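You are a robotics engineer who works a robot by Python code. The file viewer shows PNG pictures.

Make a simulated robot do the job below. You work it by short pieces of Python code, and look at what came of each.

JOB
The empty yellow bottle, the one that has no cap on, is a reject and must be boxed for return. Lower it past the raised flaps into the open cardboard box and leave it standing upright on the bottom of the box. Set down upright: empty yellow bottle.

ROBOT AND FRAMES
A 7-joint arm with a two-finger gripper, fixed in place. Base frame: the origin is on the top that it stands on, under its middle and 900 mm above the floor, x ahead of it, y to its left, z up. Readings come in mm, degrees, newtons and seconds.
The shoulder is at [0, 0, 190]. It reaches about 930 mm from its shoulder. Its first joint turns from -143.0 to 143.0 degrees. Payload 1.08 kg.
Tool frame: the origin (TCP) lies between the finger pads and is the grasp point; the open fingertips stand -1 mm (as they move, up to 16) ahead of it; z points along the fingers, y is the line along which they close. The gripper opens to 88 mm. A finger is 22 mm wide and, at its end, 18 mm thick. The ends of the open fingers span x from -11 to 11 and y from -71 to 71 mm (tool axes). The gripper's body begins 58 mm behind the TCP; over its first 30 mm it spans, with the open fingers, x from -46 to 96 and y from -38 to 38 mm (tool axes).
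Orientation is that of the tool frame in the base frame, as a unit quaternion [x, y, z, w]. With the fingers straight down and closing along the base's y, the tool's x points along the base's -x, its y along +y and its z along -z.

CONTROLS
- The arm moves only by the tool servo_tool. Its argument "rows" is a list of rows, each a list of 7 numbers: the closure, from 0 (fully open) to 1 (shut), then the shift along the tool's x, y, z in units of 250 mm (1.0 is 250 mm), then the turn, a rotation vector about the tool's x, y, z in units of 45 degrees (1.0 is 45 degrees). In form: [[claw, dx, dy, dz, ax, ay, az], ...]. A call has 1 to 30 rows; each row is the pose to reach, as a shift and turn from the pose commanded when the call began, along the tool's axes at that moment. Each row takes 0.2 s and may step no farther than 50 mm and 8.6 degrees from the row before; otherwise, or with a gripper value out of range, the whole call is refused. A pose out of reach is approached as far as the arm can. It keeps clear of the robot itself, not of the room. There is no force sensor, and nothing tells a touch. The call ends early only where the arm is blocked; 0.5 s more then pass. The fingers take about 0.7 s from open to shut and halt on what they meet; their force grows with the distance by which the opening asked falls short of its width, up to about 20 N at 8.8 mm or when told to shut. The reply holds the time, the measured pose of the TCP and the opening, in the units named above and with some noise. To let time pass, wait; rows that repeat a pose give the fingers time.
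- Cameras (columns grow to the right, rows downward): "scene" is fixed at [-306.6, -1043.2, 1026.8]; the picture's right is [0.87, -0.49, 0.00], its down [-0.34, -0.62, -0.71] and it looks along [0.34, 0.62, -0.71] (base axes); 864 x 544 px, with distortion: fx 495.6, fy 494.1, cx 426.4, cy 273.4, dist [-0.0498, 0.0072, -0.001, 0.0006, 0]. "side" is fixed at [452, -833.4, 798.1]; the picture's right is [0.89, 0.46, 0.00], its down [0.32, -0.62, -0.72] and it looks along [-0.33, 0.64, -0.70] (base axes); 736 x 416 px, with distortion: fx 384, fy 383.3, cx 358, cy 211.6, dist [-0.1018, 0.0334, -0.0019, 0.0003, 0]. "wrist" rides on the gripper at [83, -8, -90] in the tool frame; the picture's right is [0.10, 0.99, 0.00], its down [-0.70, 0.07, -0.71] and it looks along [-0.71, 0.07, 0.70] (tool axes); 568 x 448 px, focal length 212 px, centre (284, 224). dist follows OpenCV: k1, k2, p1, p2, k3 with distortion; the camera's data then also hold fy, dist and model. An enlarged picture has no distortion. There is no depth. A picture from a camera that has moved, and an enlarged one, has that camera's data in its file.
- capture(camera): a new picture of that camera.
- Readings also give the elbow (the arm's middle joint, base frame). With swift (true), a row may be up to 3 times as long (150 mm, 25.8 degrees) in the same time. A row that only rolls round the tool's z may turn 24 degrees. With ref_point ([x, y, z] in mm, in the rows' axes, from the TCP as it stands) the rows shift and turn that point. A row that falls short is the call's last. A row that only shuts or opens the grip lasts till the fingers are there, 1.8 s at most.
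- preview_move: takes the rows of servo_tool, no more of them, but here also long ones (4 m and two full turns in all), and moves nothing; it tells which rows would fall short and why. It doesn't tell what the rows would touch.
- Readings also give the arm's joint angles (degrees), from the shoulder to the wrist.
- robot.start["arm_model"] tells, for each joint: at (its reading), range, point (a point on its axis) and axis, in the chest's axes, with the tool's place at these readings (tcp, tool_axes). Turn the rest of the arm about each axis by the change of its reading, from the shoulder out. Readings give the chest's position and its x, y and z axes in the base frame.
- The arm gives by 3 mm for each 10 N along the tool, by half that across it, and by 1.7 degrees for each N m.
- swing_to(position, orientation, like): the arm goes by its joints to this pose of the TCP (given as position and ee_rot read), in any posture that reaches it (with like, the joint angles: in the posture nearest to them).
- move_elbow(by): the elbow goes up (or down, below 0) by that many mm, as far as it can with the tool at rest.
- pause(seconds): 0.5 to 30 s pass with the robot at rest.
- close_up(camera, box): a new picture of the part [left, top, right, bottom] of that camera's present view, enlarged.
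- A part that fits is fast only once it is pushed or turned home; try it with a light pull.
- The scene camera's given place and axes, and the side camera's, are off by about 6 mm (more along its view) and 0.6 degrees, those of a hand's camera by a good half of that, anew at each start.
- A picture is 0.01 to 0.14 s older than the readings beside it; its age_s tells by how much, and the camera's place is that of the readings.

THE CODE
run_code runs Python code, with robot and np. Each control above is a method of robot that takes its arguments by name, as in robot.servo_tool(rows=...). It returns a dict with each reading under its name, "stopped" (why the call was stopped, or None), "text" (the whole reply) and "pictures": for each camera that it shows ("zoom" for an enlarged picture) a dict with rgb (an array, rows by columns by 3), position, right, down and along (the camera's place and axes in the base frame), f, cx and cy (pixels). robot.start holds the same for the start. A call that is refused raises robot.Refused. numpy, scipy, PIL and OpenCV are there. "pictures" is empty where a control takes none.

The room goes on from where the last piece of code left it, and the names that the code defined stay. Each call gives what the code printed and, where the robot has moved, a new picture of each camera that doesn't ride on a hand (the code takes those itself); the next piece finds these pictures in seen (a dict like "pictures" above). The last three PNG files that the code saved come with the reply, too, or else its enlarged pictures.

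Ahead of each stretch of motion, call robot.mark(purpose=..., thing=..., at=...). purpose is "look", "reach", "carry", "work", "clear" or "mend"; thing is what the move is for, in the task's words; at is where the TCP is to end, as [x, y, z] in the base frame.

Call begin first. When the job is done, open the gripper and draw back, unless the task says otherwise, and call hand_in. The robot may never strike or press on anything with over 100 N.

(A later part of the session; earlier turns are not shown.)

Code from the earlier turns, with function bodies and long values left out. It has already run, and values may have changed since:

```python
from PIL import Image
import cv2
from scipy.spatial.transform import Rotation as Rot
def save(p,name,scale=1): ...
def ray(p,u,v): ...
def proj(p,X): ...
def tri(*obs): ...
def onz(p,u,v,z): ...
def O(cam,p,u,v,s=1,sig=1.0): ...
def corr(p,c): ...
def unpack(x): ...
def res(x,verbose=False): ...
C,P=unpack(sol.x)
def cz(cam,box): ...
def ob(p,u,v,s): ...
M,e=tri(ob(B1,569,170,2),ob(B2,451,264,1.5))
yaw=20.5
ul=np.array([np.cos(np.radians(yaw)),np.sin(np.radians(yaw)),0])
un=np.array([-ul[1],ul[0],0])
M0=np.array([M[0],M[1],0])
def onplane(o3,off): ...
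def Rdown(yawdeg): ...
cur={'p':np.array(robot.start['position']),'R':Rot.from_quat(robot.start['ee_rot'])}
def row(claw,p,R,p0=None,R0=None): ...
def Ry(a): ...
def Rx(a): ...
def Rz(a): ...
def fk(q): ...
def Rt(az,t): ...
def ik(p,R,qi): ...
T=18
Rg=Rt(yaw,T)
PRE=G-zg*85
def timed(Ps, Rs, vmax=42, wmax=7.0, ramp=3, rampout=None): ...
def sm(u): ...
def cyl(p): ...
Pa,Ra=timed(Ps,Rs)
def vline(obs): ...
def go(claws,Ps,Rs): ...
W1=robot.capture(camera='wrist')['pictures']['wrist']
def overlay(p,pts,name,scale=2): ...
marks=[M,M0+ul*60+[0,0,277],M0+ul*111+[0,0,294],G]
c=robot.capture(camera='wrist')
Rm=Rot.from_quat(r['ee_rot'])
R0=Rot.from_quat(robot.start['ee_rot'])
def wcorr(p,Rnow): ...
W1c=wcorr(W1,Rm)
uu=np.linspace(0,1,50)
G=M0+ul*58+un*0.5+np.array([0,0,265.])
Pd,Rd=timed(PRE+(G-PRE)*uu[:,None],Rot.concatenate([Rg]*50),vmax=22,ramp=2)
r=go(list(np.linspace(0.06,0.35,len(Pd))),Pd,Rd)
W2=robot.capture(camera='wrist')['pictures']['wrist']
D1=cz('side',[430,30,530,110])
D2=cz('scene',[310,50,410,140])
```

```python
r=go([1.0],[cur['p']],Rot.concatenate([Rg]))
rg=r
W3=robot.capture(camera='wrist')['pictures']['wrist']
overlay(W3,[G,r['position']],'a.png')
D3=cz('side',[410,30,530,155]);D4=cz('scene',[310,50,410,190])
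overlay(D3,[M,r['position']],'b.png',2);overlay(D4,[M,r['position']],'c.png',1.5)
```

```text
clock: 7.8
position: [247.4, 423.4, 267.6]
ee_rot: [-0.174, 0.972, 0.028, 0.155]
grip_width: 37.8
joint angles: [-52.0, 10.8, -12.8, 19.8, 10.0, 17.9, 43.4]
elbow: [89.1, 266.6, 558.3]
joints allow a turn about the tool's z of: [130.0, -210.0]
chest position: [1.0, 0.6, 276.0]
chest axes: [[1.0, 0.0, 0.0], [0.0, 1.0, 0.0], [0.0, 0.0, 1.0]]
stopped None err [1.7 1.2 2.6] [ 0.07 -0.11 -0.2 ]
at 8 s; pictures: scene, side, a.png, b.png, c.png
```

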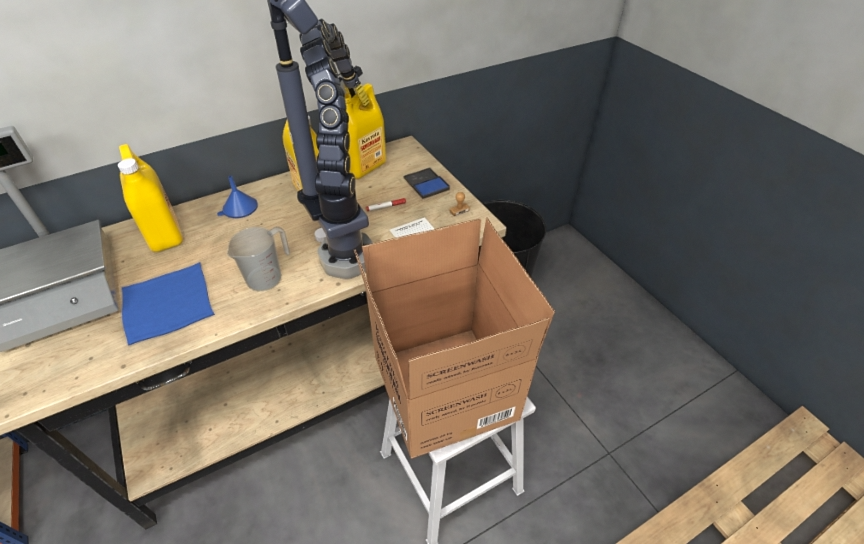

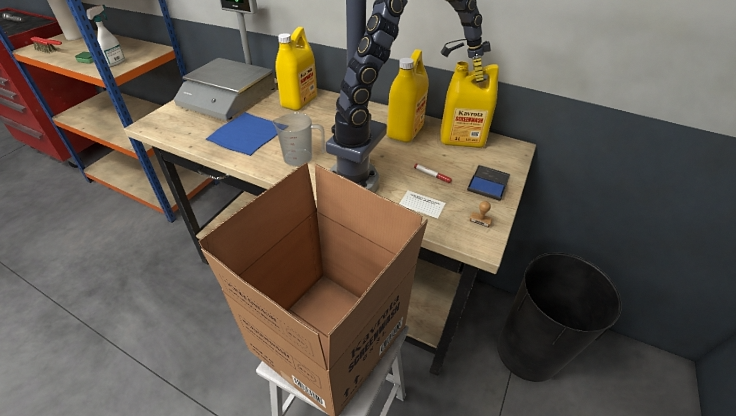

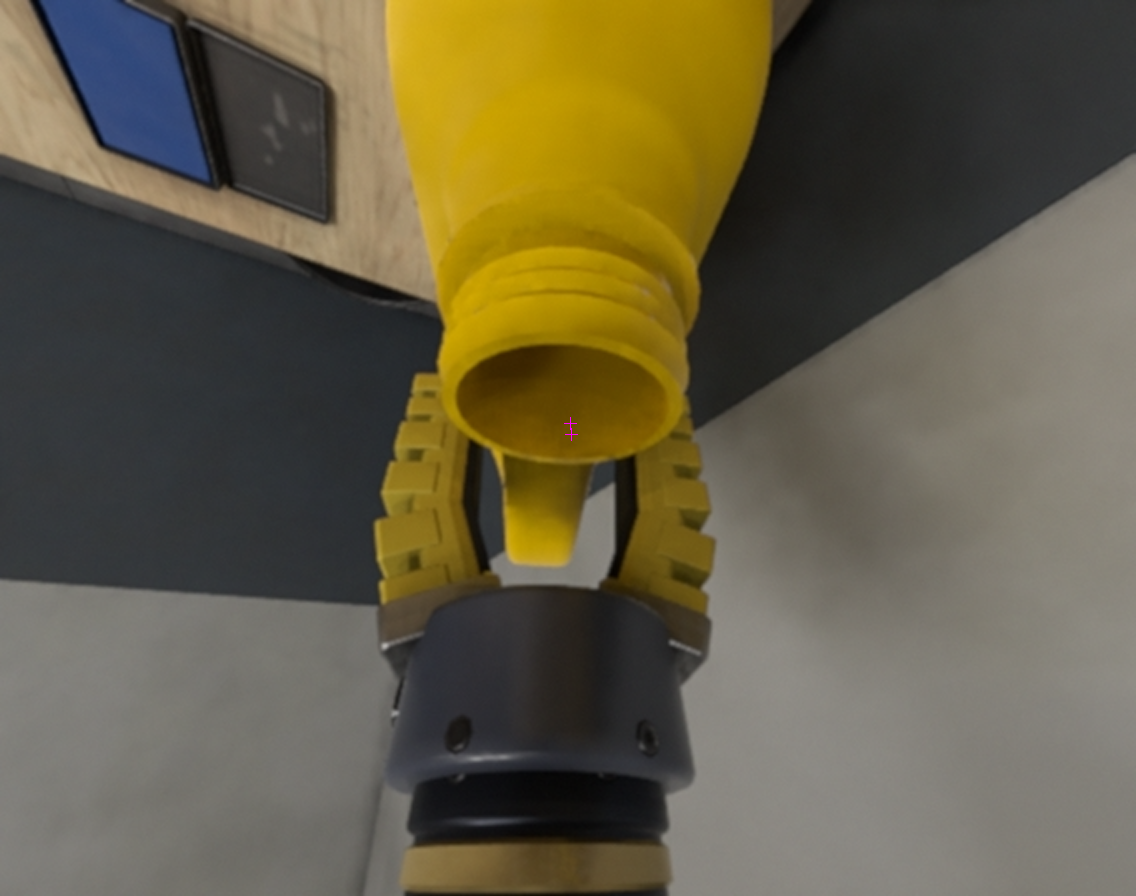

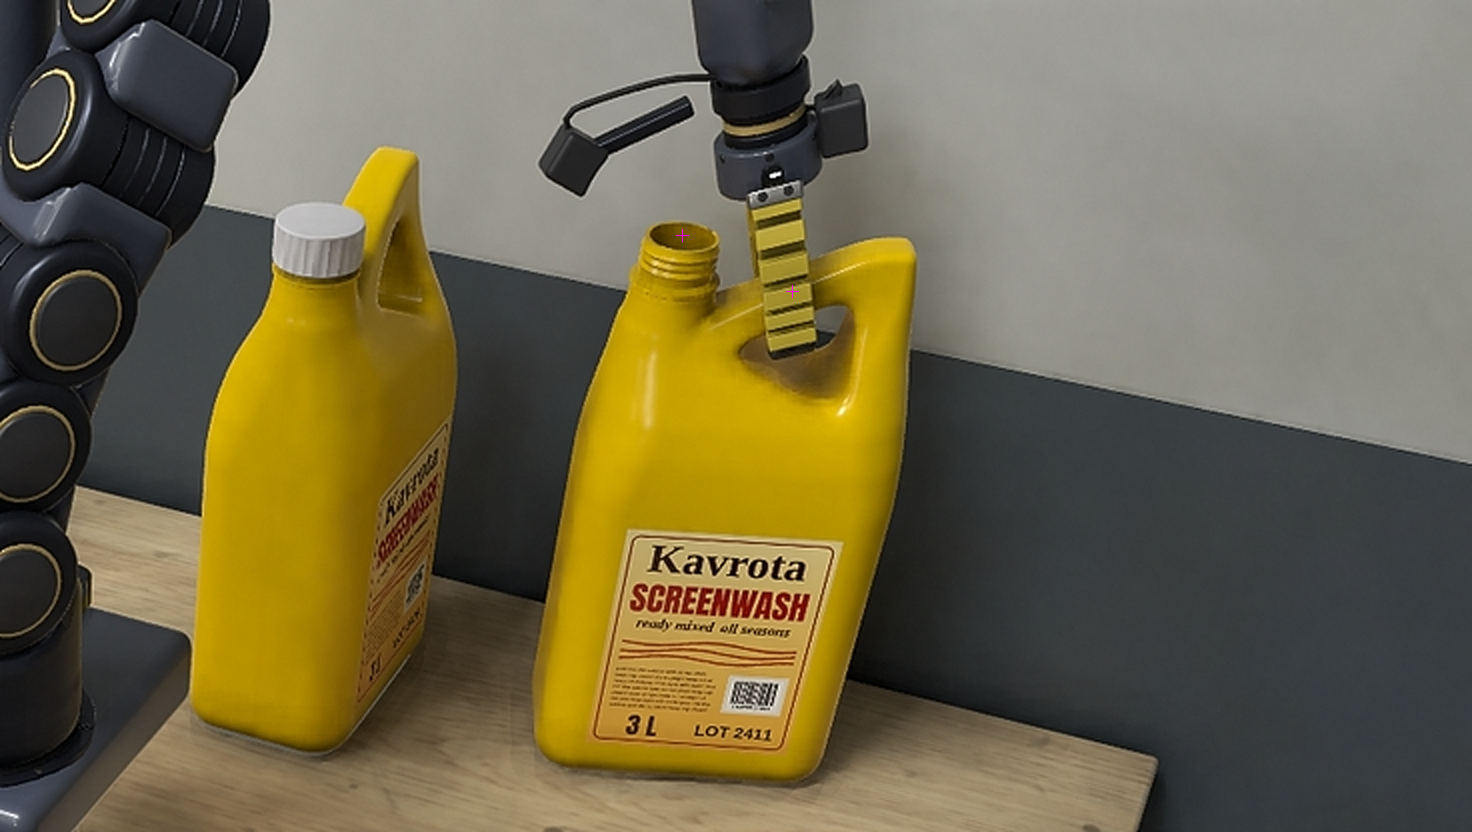

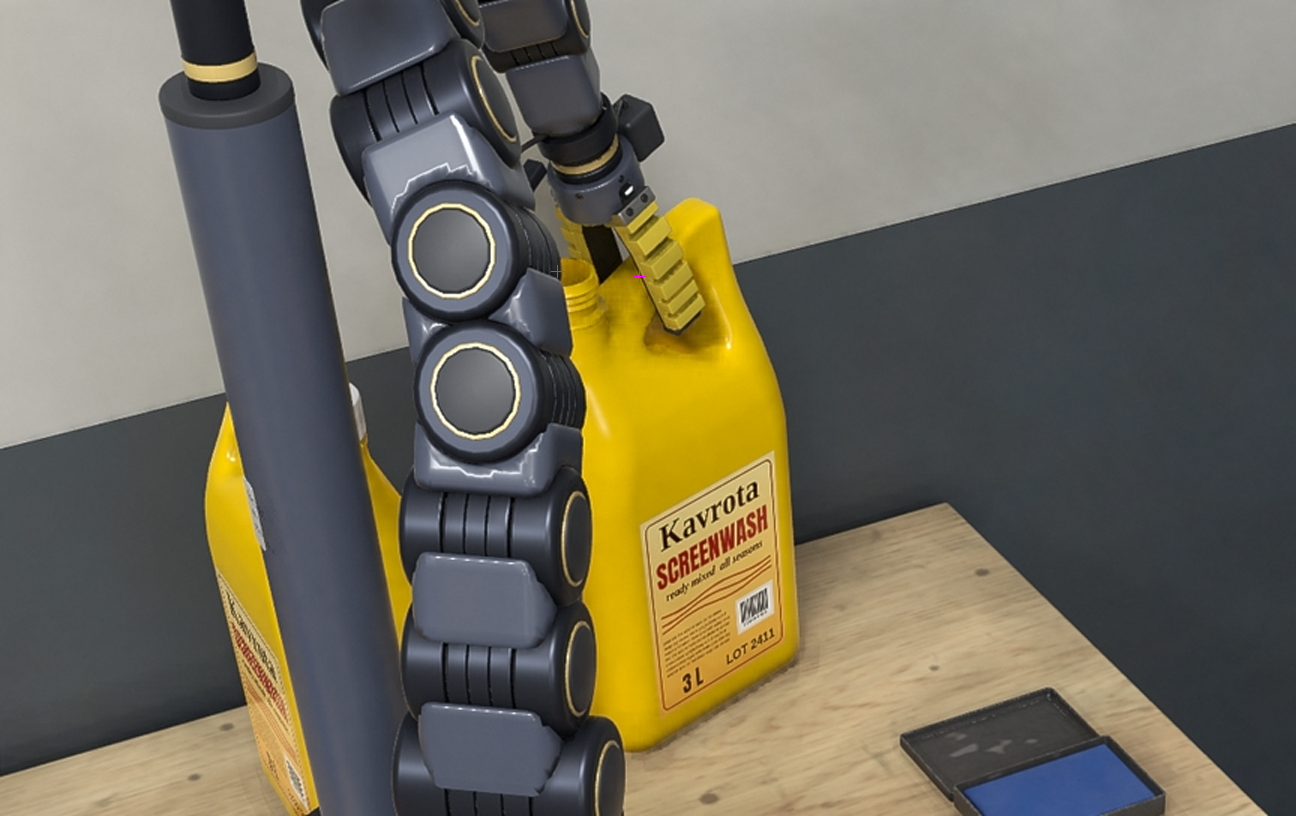

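```python
BOX=np.array([116.,-388.,0])
L1=G+np.array([10,-8,70.])
Ps=np.stack([G[0]+10*uu**2,G[1]-8*uu**2,G[2]+70*uu],1)
Pl,Rl=timed(Ps,Rot.concatenate([Rg]*50),vmax=22,ramp=2.5,rampout=1.5)
robot.mark(purpose='carry',thing='empty yellow bottle',at=[116.,-388.,4.])
print(len(Pl),robot.preview_move(rows=[row(1,p,R) for p,R in zip(Pl,Rl)])['text'])
r=go(1.0,Pl,Rl)
W4=robot.capture(camera='wrist')['pictures']['wrist']
overlay(W4,[r['position']],'a.png')
D5=cz('side',[420,15,540,140]);D6=cz('scene',[310,30,410,170])
dM=np.array(r['position'])-np.array(rg['position'])
lab=[M0+ul*s+un*-42+[0,0,z] for s in (-4.2,107.5) for z in (19,154)]
overlay(D5,[M+dM,r['position']]+[l+dM for l in lab],'b.png',2);overlay(D6,[M+dM,r['position']]+[l+dM for l in lab],'c.png',1.5)
```

```text
5 every row is in reach
clock: 9.3
position: [258.2, 415.2, 333.3]
ee_rot: [-0.172, 0.973, 0.027, 0.153]
grip_width: 36.0
joint angles: [-49.6, 9.5, -11.5, 17.3, 8.5, 22.3, 40.8]
elbow: [92.4, 241.1, 589.8]
joints allow a turn about the tool's z of: [130.0, -220.0]
chest position: [1.0, 0.6, 276.0]
chest axes: [[1.0, 0.0, 0.0], [0.0, 1.0, 0.0], [0.0, 0.0, 1.0]]
stopped None err [ 2.5  1.  -1.7] [-0.05  0.12 -0.45]
at 9 s; pictures: scene, side, a.png, b.png, c.png
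```

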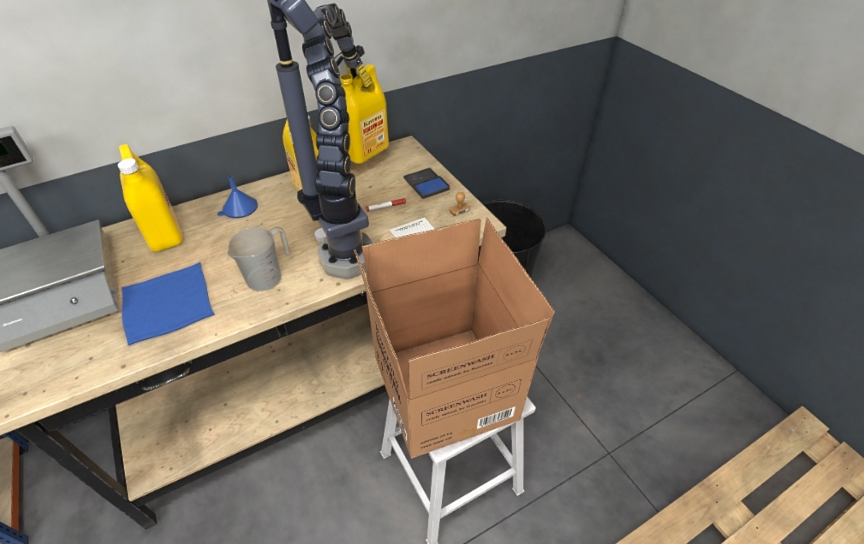

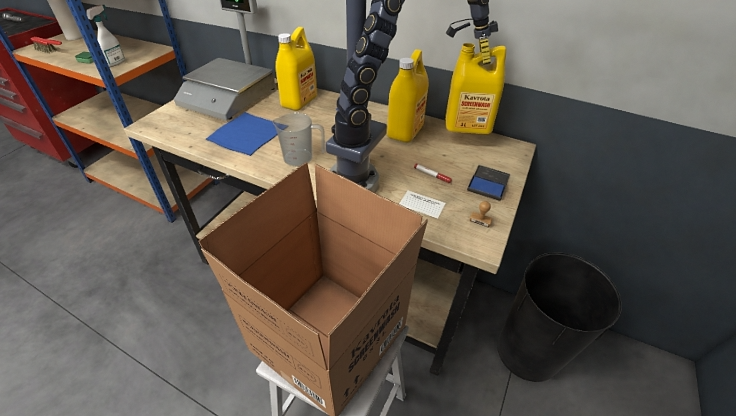

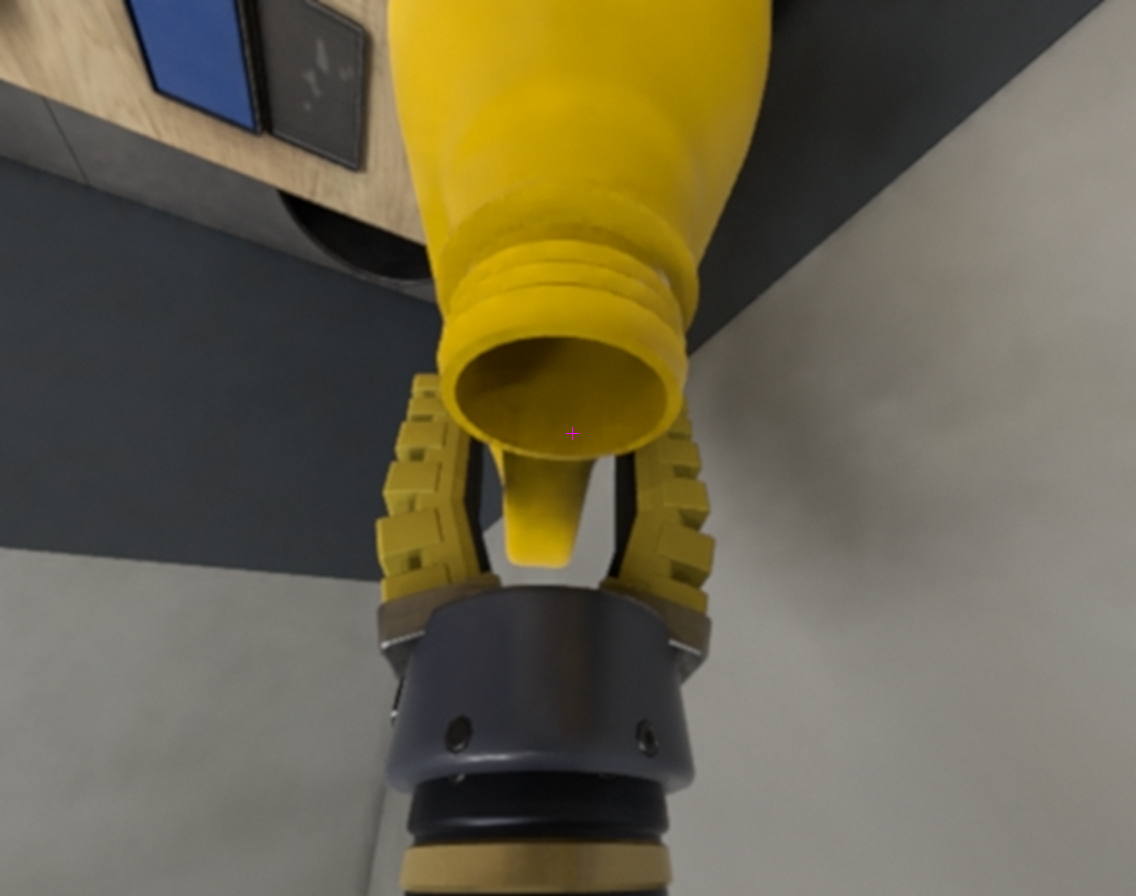

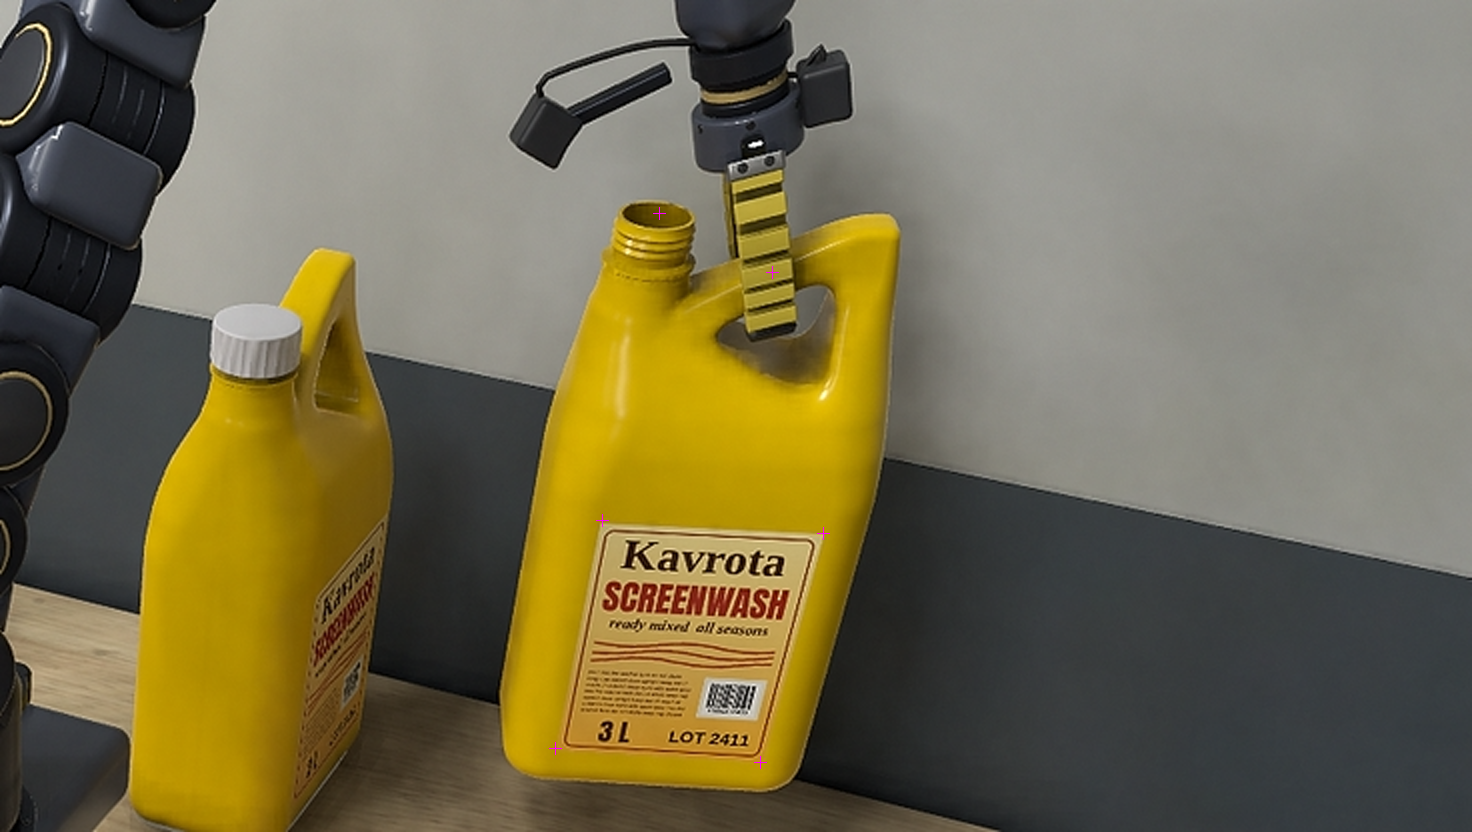

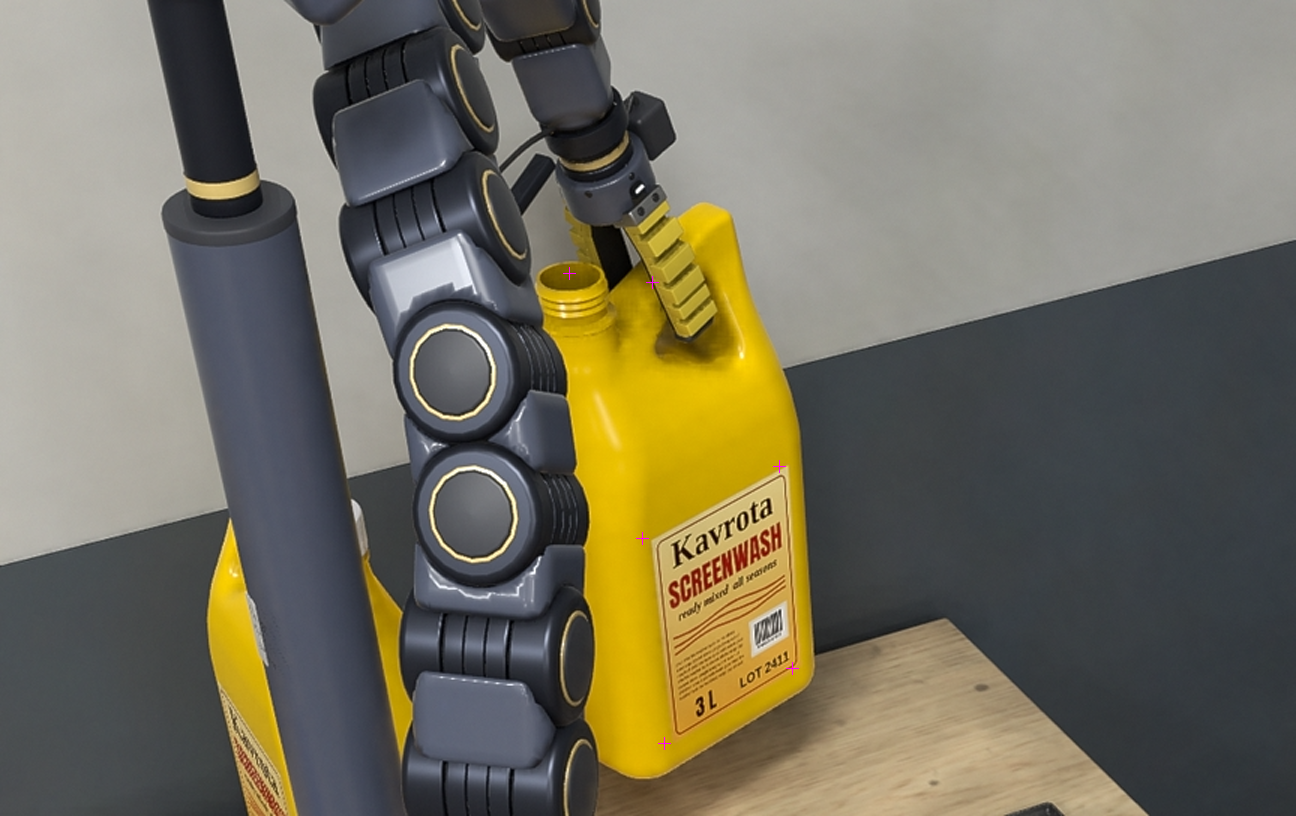

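```python
u=np.linspace(0,1,400)
r0,a0,z0=cyl(cur['p']);r1,a1,_=cyl(BOX)
aa=a0+(a1-a0)*u;rr=r0+(r1-r0)*sm(u/0.8)
w=np.clip(u/0.62,0,1);zz=z0+(518-z0)*(1-(1-w)**2)
k=np.clip((u-0.93)/0.07,0,1);zz=zz-33*(1-np.sqrt(1-k**2*0.999))
Ps=np.stack([rr*np.cos(np.radians(aa)),rr*np.sin(np.radians(aa)),zz],1)
AZ=-98.8
Rs=Rot.concatenate([Rt(yaw+(AZ-yaw)*x,T) for x in u])
Pc,Rc=timed(Ps,Rs,vmax=44,ramp=4,rampout=5)
print(len(Pc),Pc.round(0).tolist())
rows=[row(1,p,R) for p,R in zip(Pc,Rc)]
pv=robot.preview_move(rows=rows[:30]);print(pv['text'])
```

```text
28 [[262.0, 410.0, 339.0], [279.0, 398.0, 350.0], [304.0, 379.0, 365.0], [332.0, 353.0, 383.0], [357.0, 323.0, 400.0], [380.0, 291.0, 417.0], [399.0, 256.0, 432.0], [416.0, 220.0, 446.0], [428.0, 181.0, 459.0], [438.0, 141.0, 471.0], [443.0, 101.0, 482.0], [444.0, 59.0, 492.0], [442.0, 17.0, 500.0], [435.0, -24.0, 507.0], [425.0, -65.0, 512.0], [410.0, -105.0, 516.0], [393.0, -144.0, 518.0], [372.0, -181.0, 518.0], [348.0, -216.0, 518.0], [321.0, -250.0, 518.0], [292.0, -281.0, 518.0], [261.0, -310.0, 518.0], [227.0, -335.0, 518.0], [191.0, -357.0, 518.0], [157.0, -373.0, 516.0], [130.0, -383.0, 506.0], [118.0, -387.0, 492.0], [116.0, -388.0, 486.0]]
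every row is in reach
at 9 s; pictures: scene, side
```

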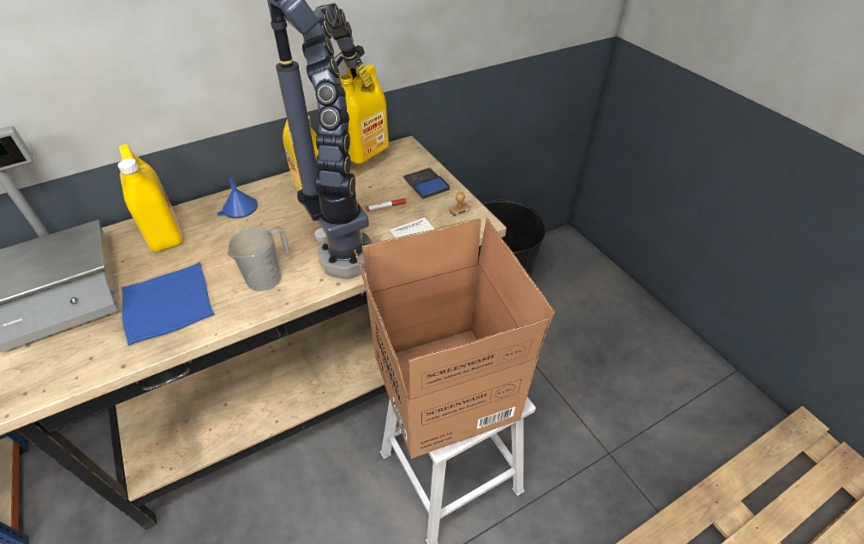

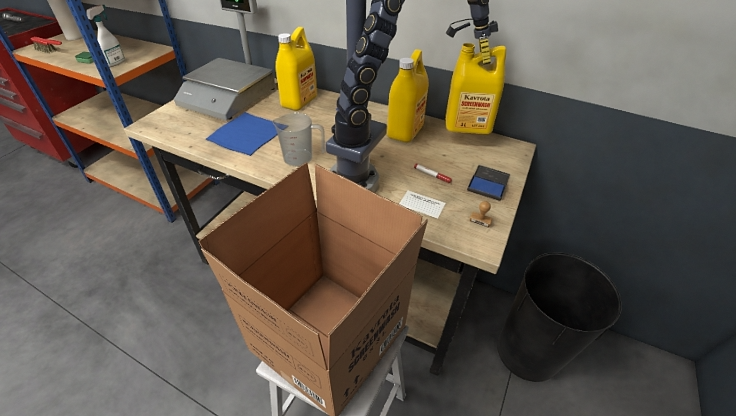

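```python
robot.mark(purpose='carry',thing='empty yellow bottle',at=[116.,-388.,4.])
r=go(1.0,Pc,Rc);rh=r
W5=robot.capture(camera='wrist')['pictures']['wrist']
save(W5,'a.png',2)
Rgm=Rot.from_quat(rg['ee_rot']);pg=np.array(rg['position'])
def held(X,r): return np.array(r['position'])+(Rot.from_quat(r['ee_rot'])*Rgm.inv()).apply(np.array(X)-pg)
lab2=[M0+ul*s+un*42+[0,0,z] for s in (-4.2,107.5) for z in (19,154)]
D7=cz('side',[220,80,400,290]);D8=cz('scene',[380,110,540,320])
overlay(D7,[held(M,r),r['position']]+[held(l,r) for l in lab2],'b.png',2);overlay(D8,[held(M,r),r['position']]+[held(l,r) for l in lab],'c.png',1.5)
```

```text
clock: 15.3
position: [119.1, -389.0, 487.1]
ee_rot: [0.75, 0.642, -0.119, 0.102]
grip_width: 0.1
joint angles: [30.0, 1.7, 17.8, 13.4, -52.5, 33.7, 42.6]
elbow: [20.2, -171.7, 654.1]
joints allow a turn about the tool's z of: [130.0, -220.0]
chest position: [1.0, 0.6, 276.0]
chest axes: [[1.0, 0.0, 0.0], [0.0, 1.0, 0.0], [0.0, 0.0, 1.0]]
stopped None err [ 3.1 -1.   1.1] [-0.04 -0.01 -0.07]
at 15 s; pictures: scene, side, a.png, b.png, c.png
```

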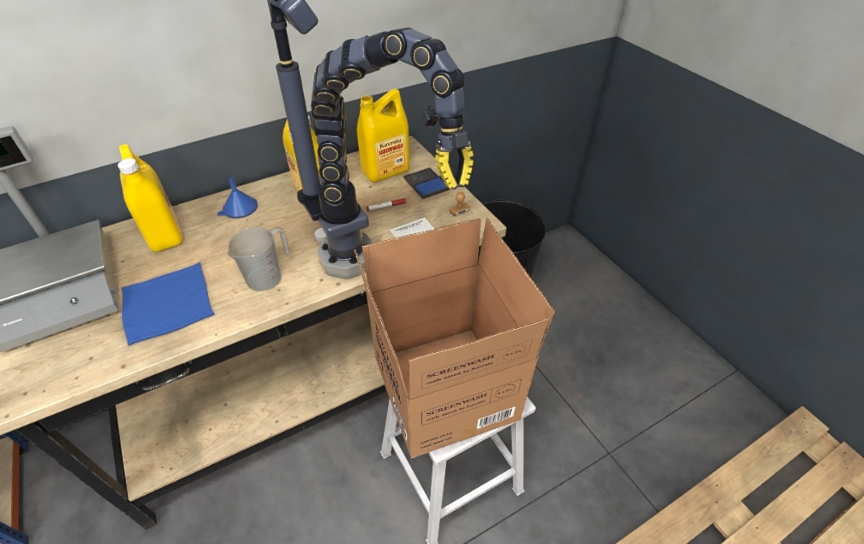

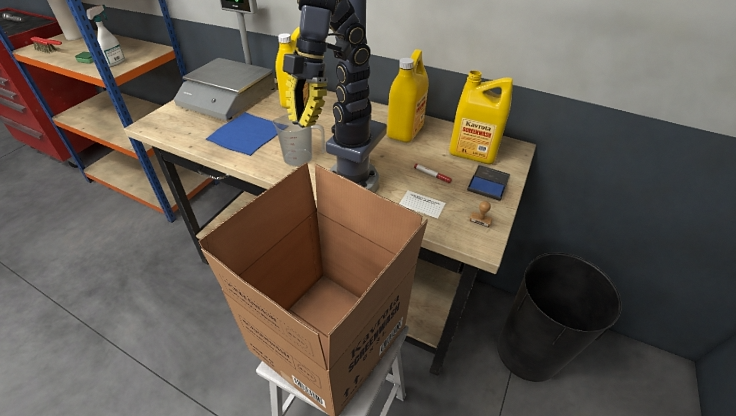

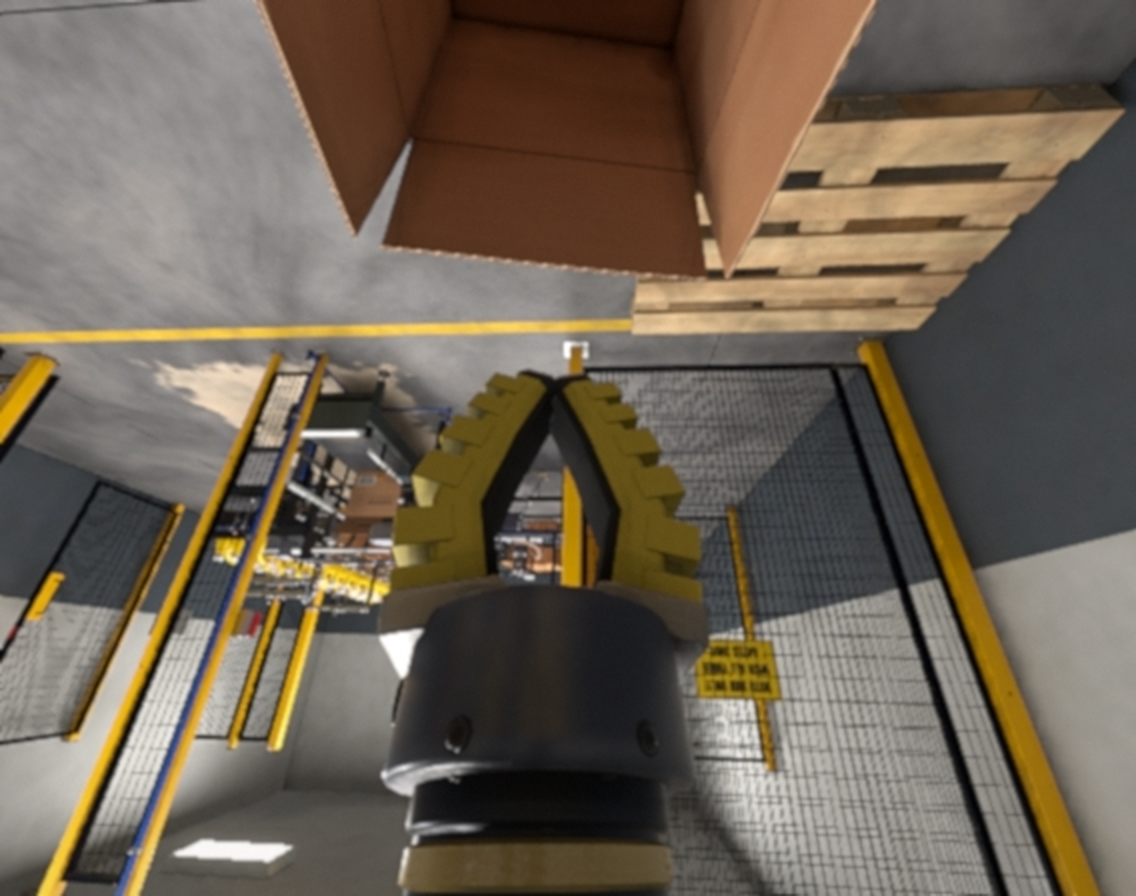

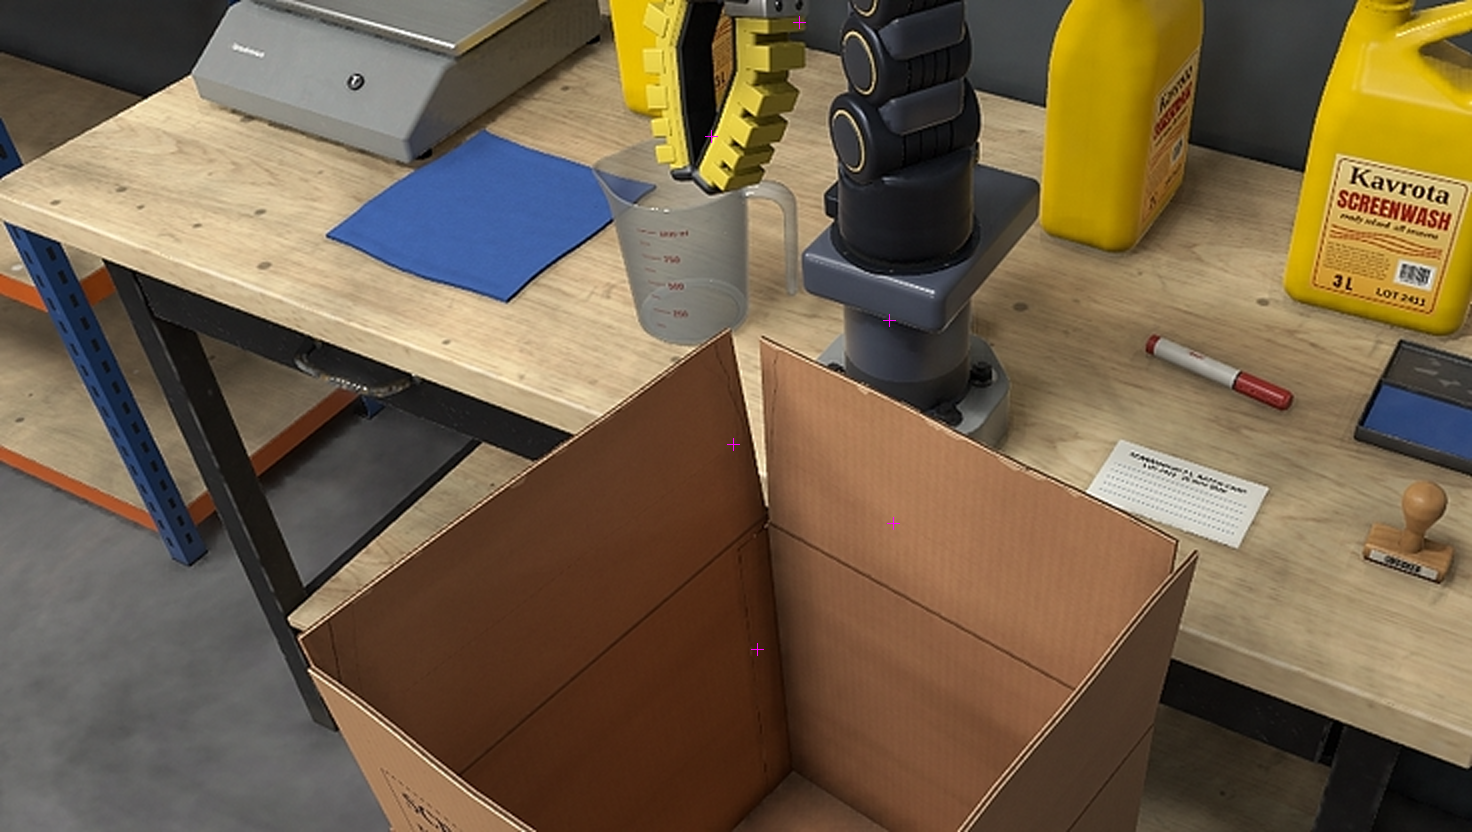

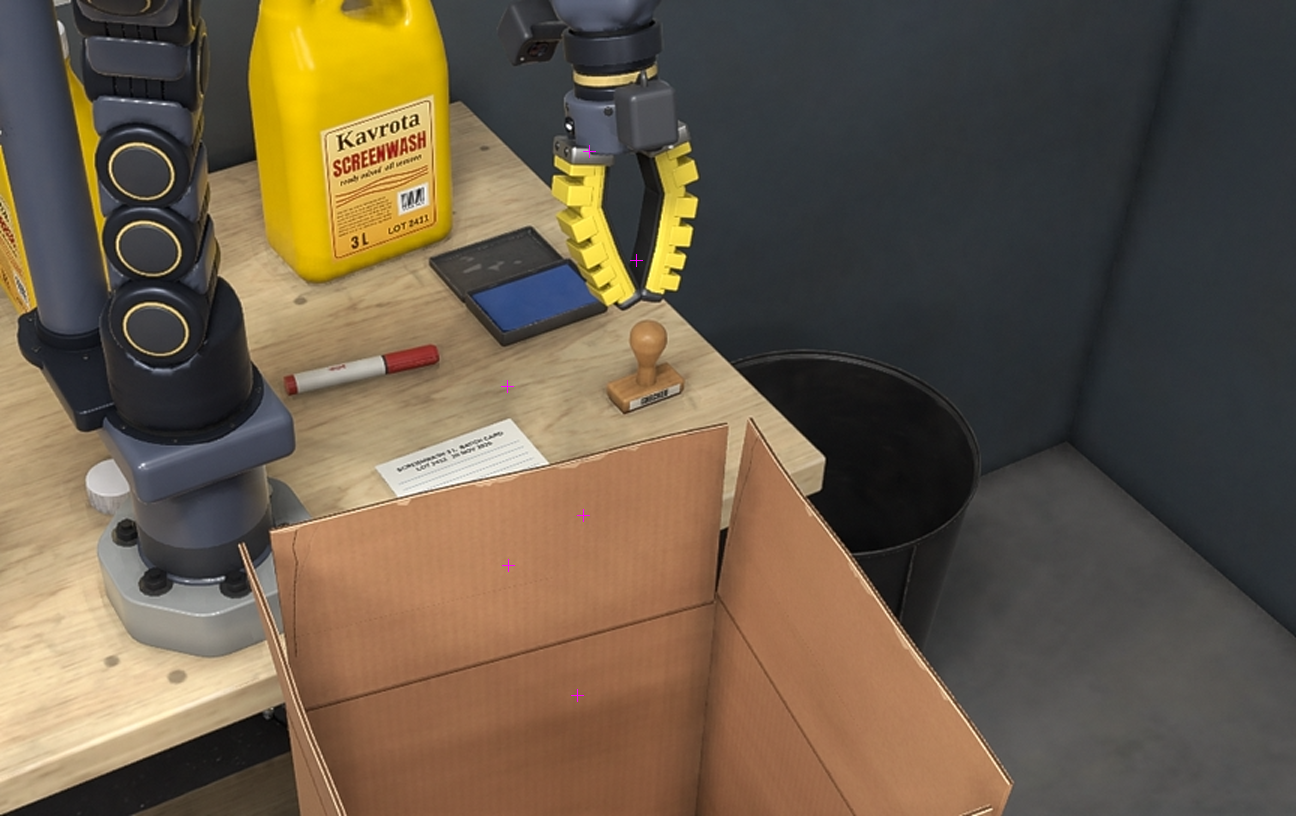

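```python
E1=cz('side',[455,62,525,125]);E2=cz('scene',[345,80,420,140]);E3=cz('side',[400,60,540,230])
save(E1,'a.png',2);save(E2,'b.png',1.5);save(E3,'c.png',2)
```

```text
at 15 s; pictures: a.png, b.png, c.png
```

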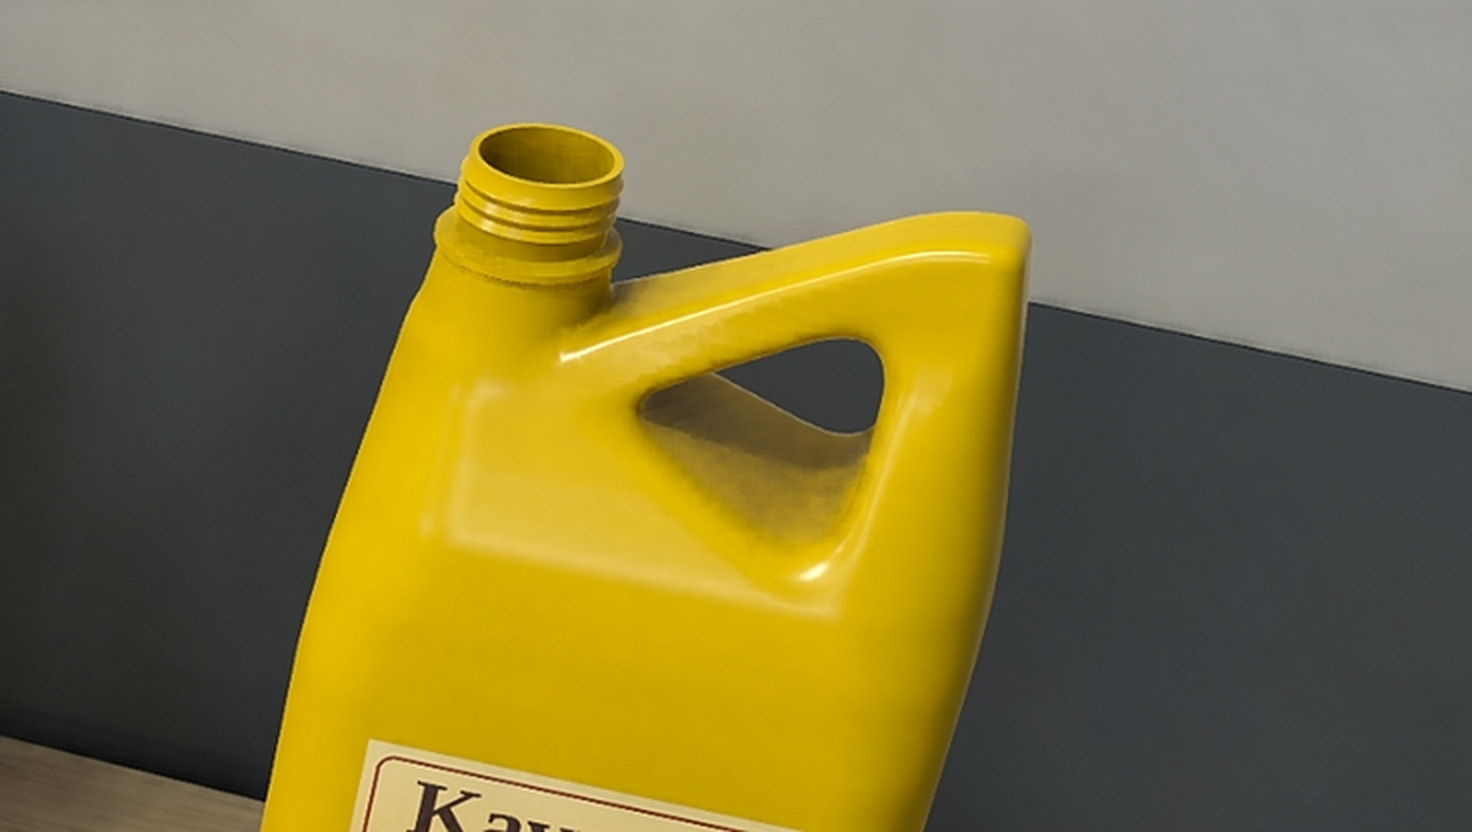

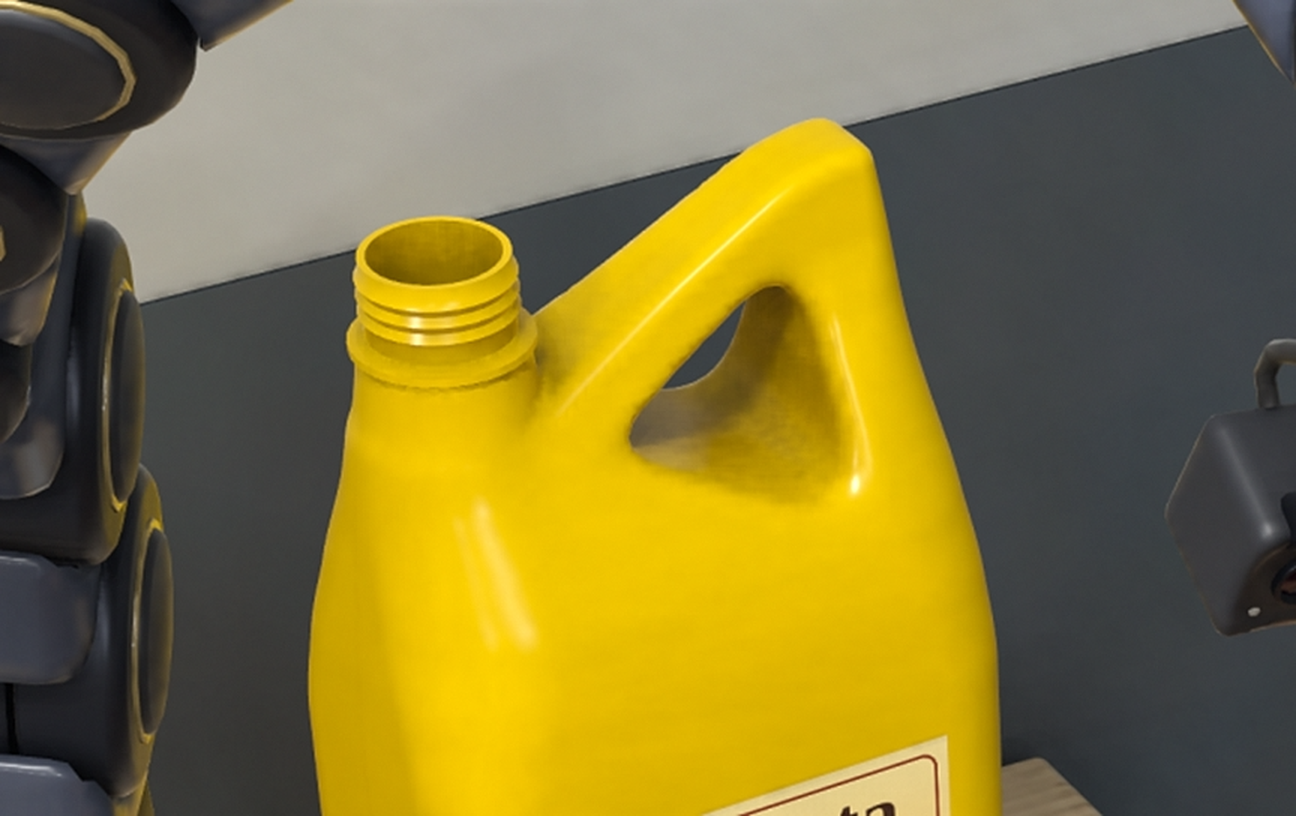

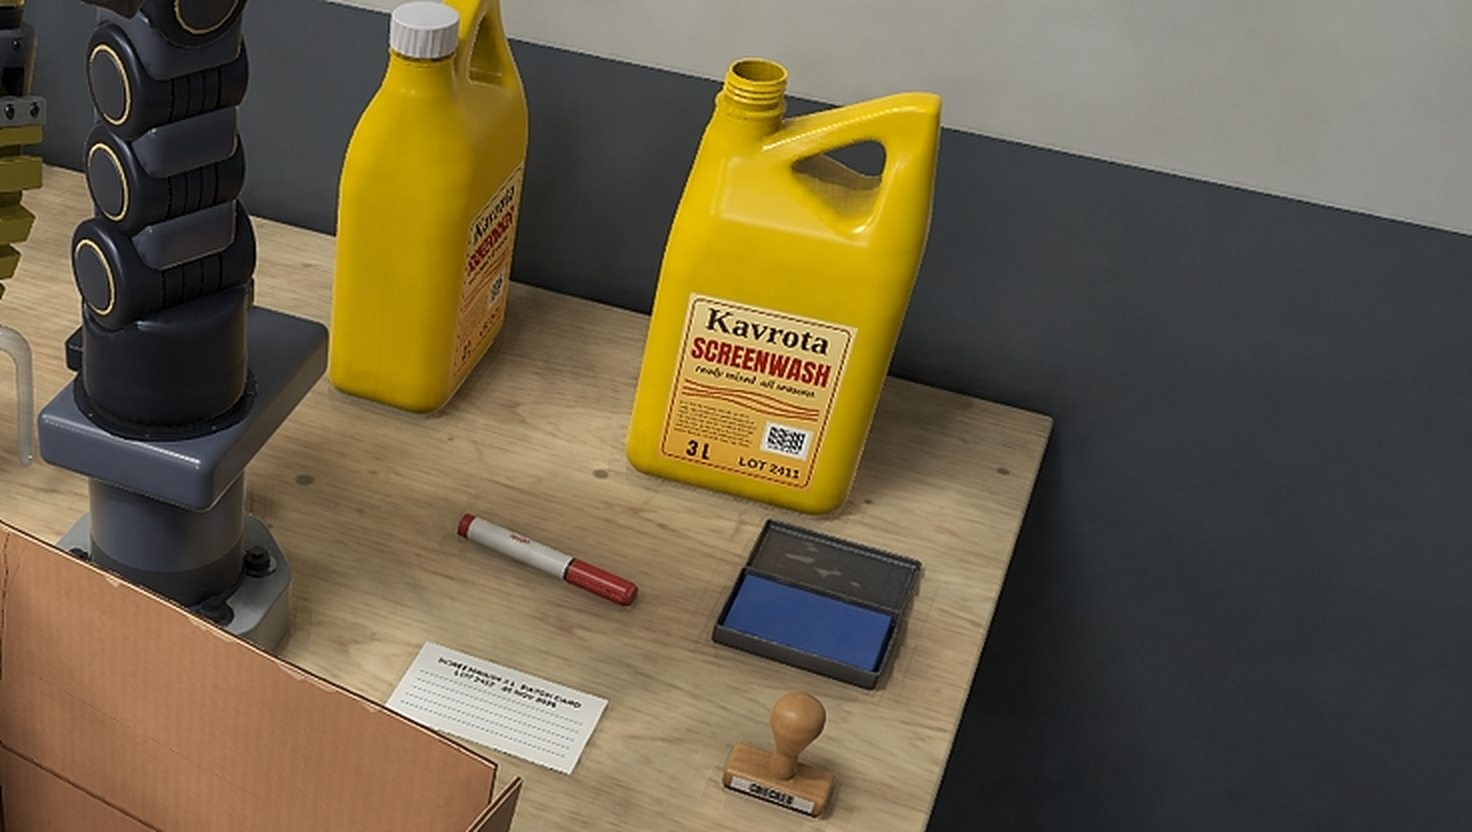

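```python
E4=cz('side',[440,105,510,170]);E5=cz('scene',[350,120,425,190]);E6=cz('scene',[420,115,490,195])
save(E4,'a.png',2);save(E5,'b.png',1.5);save(E6,'c.png',1.5)
```

```text
at 15 s; pictures: a.png, b.png, c.png
```

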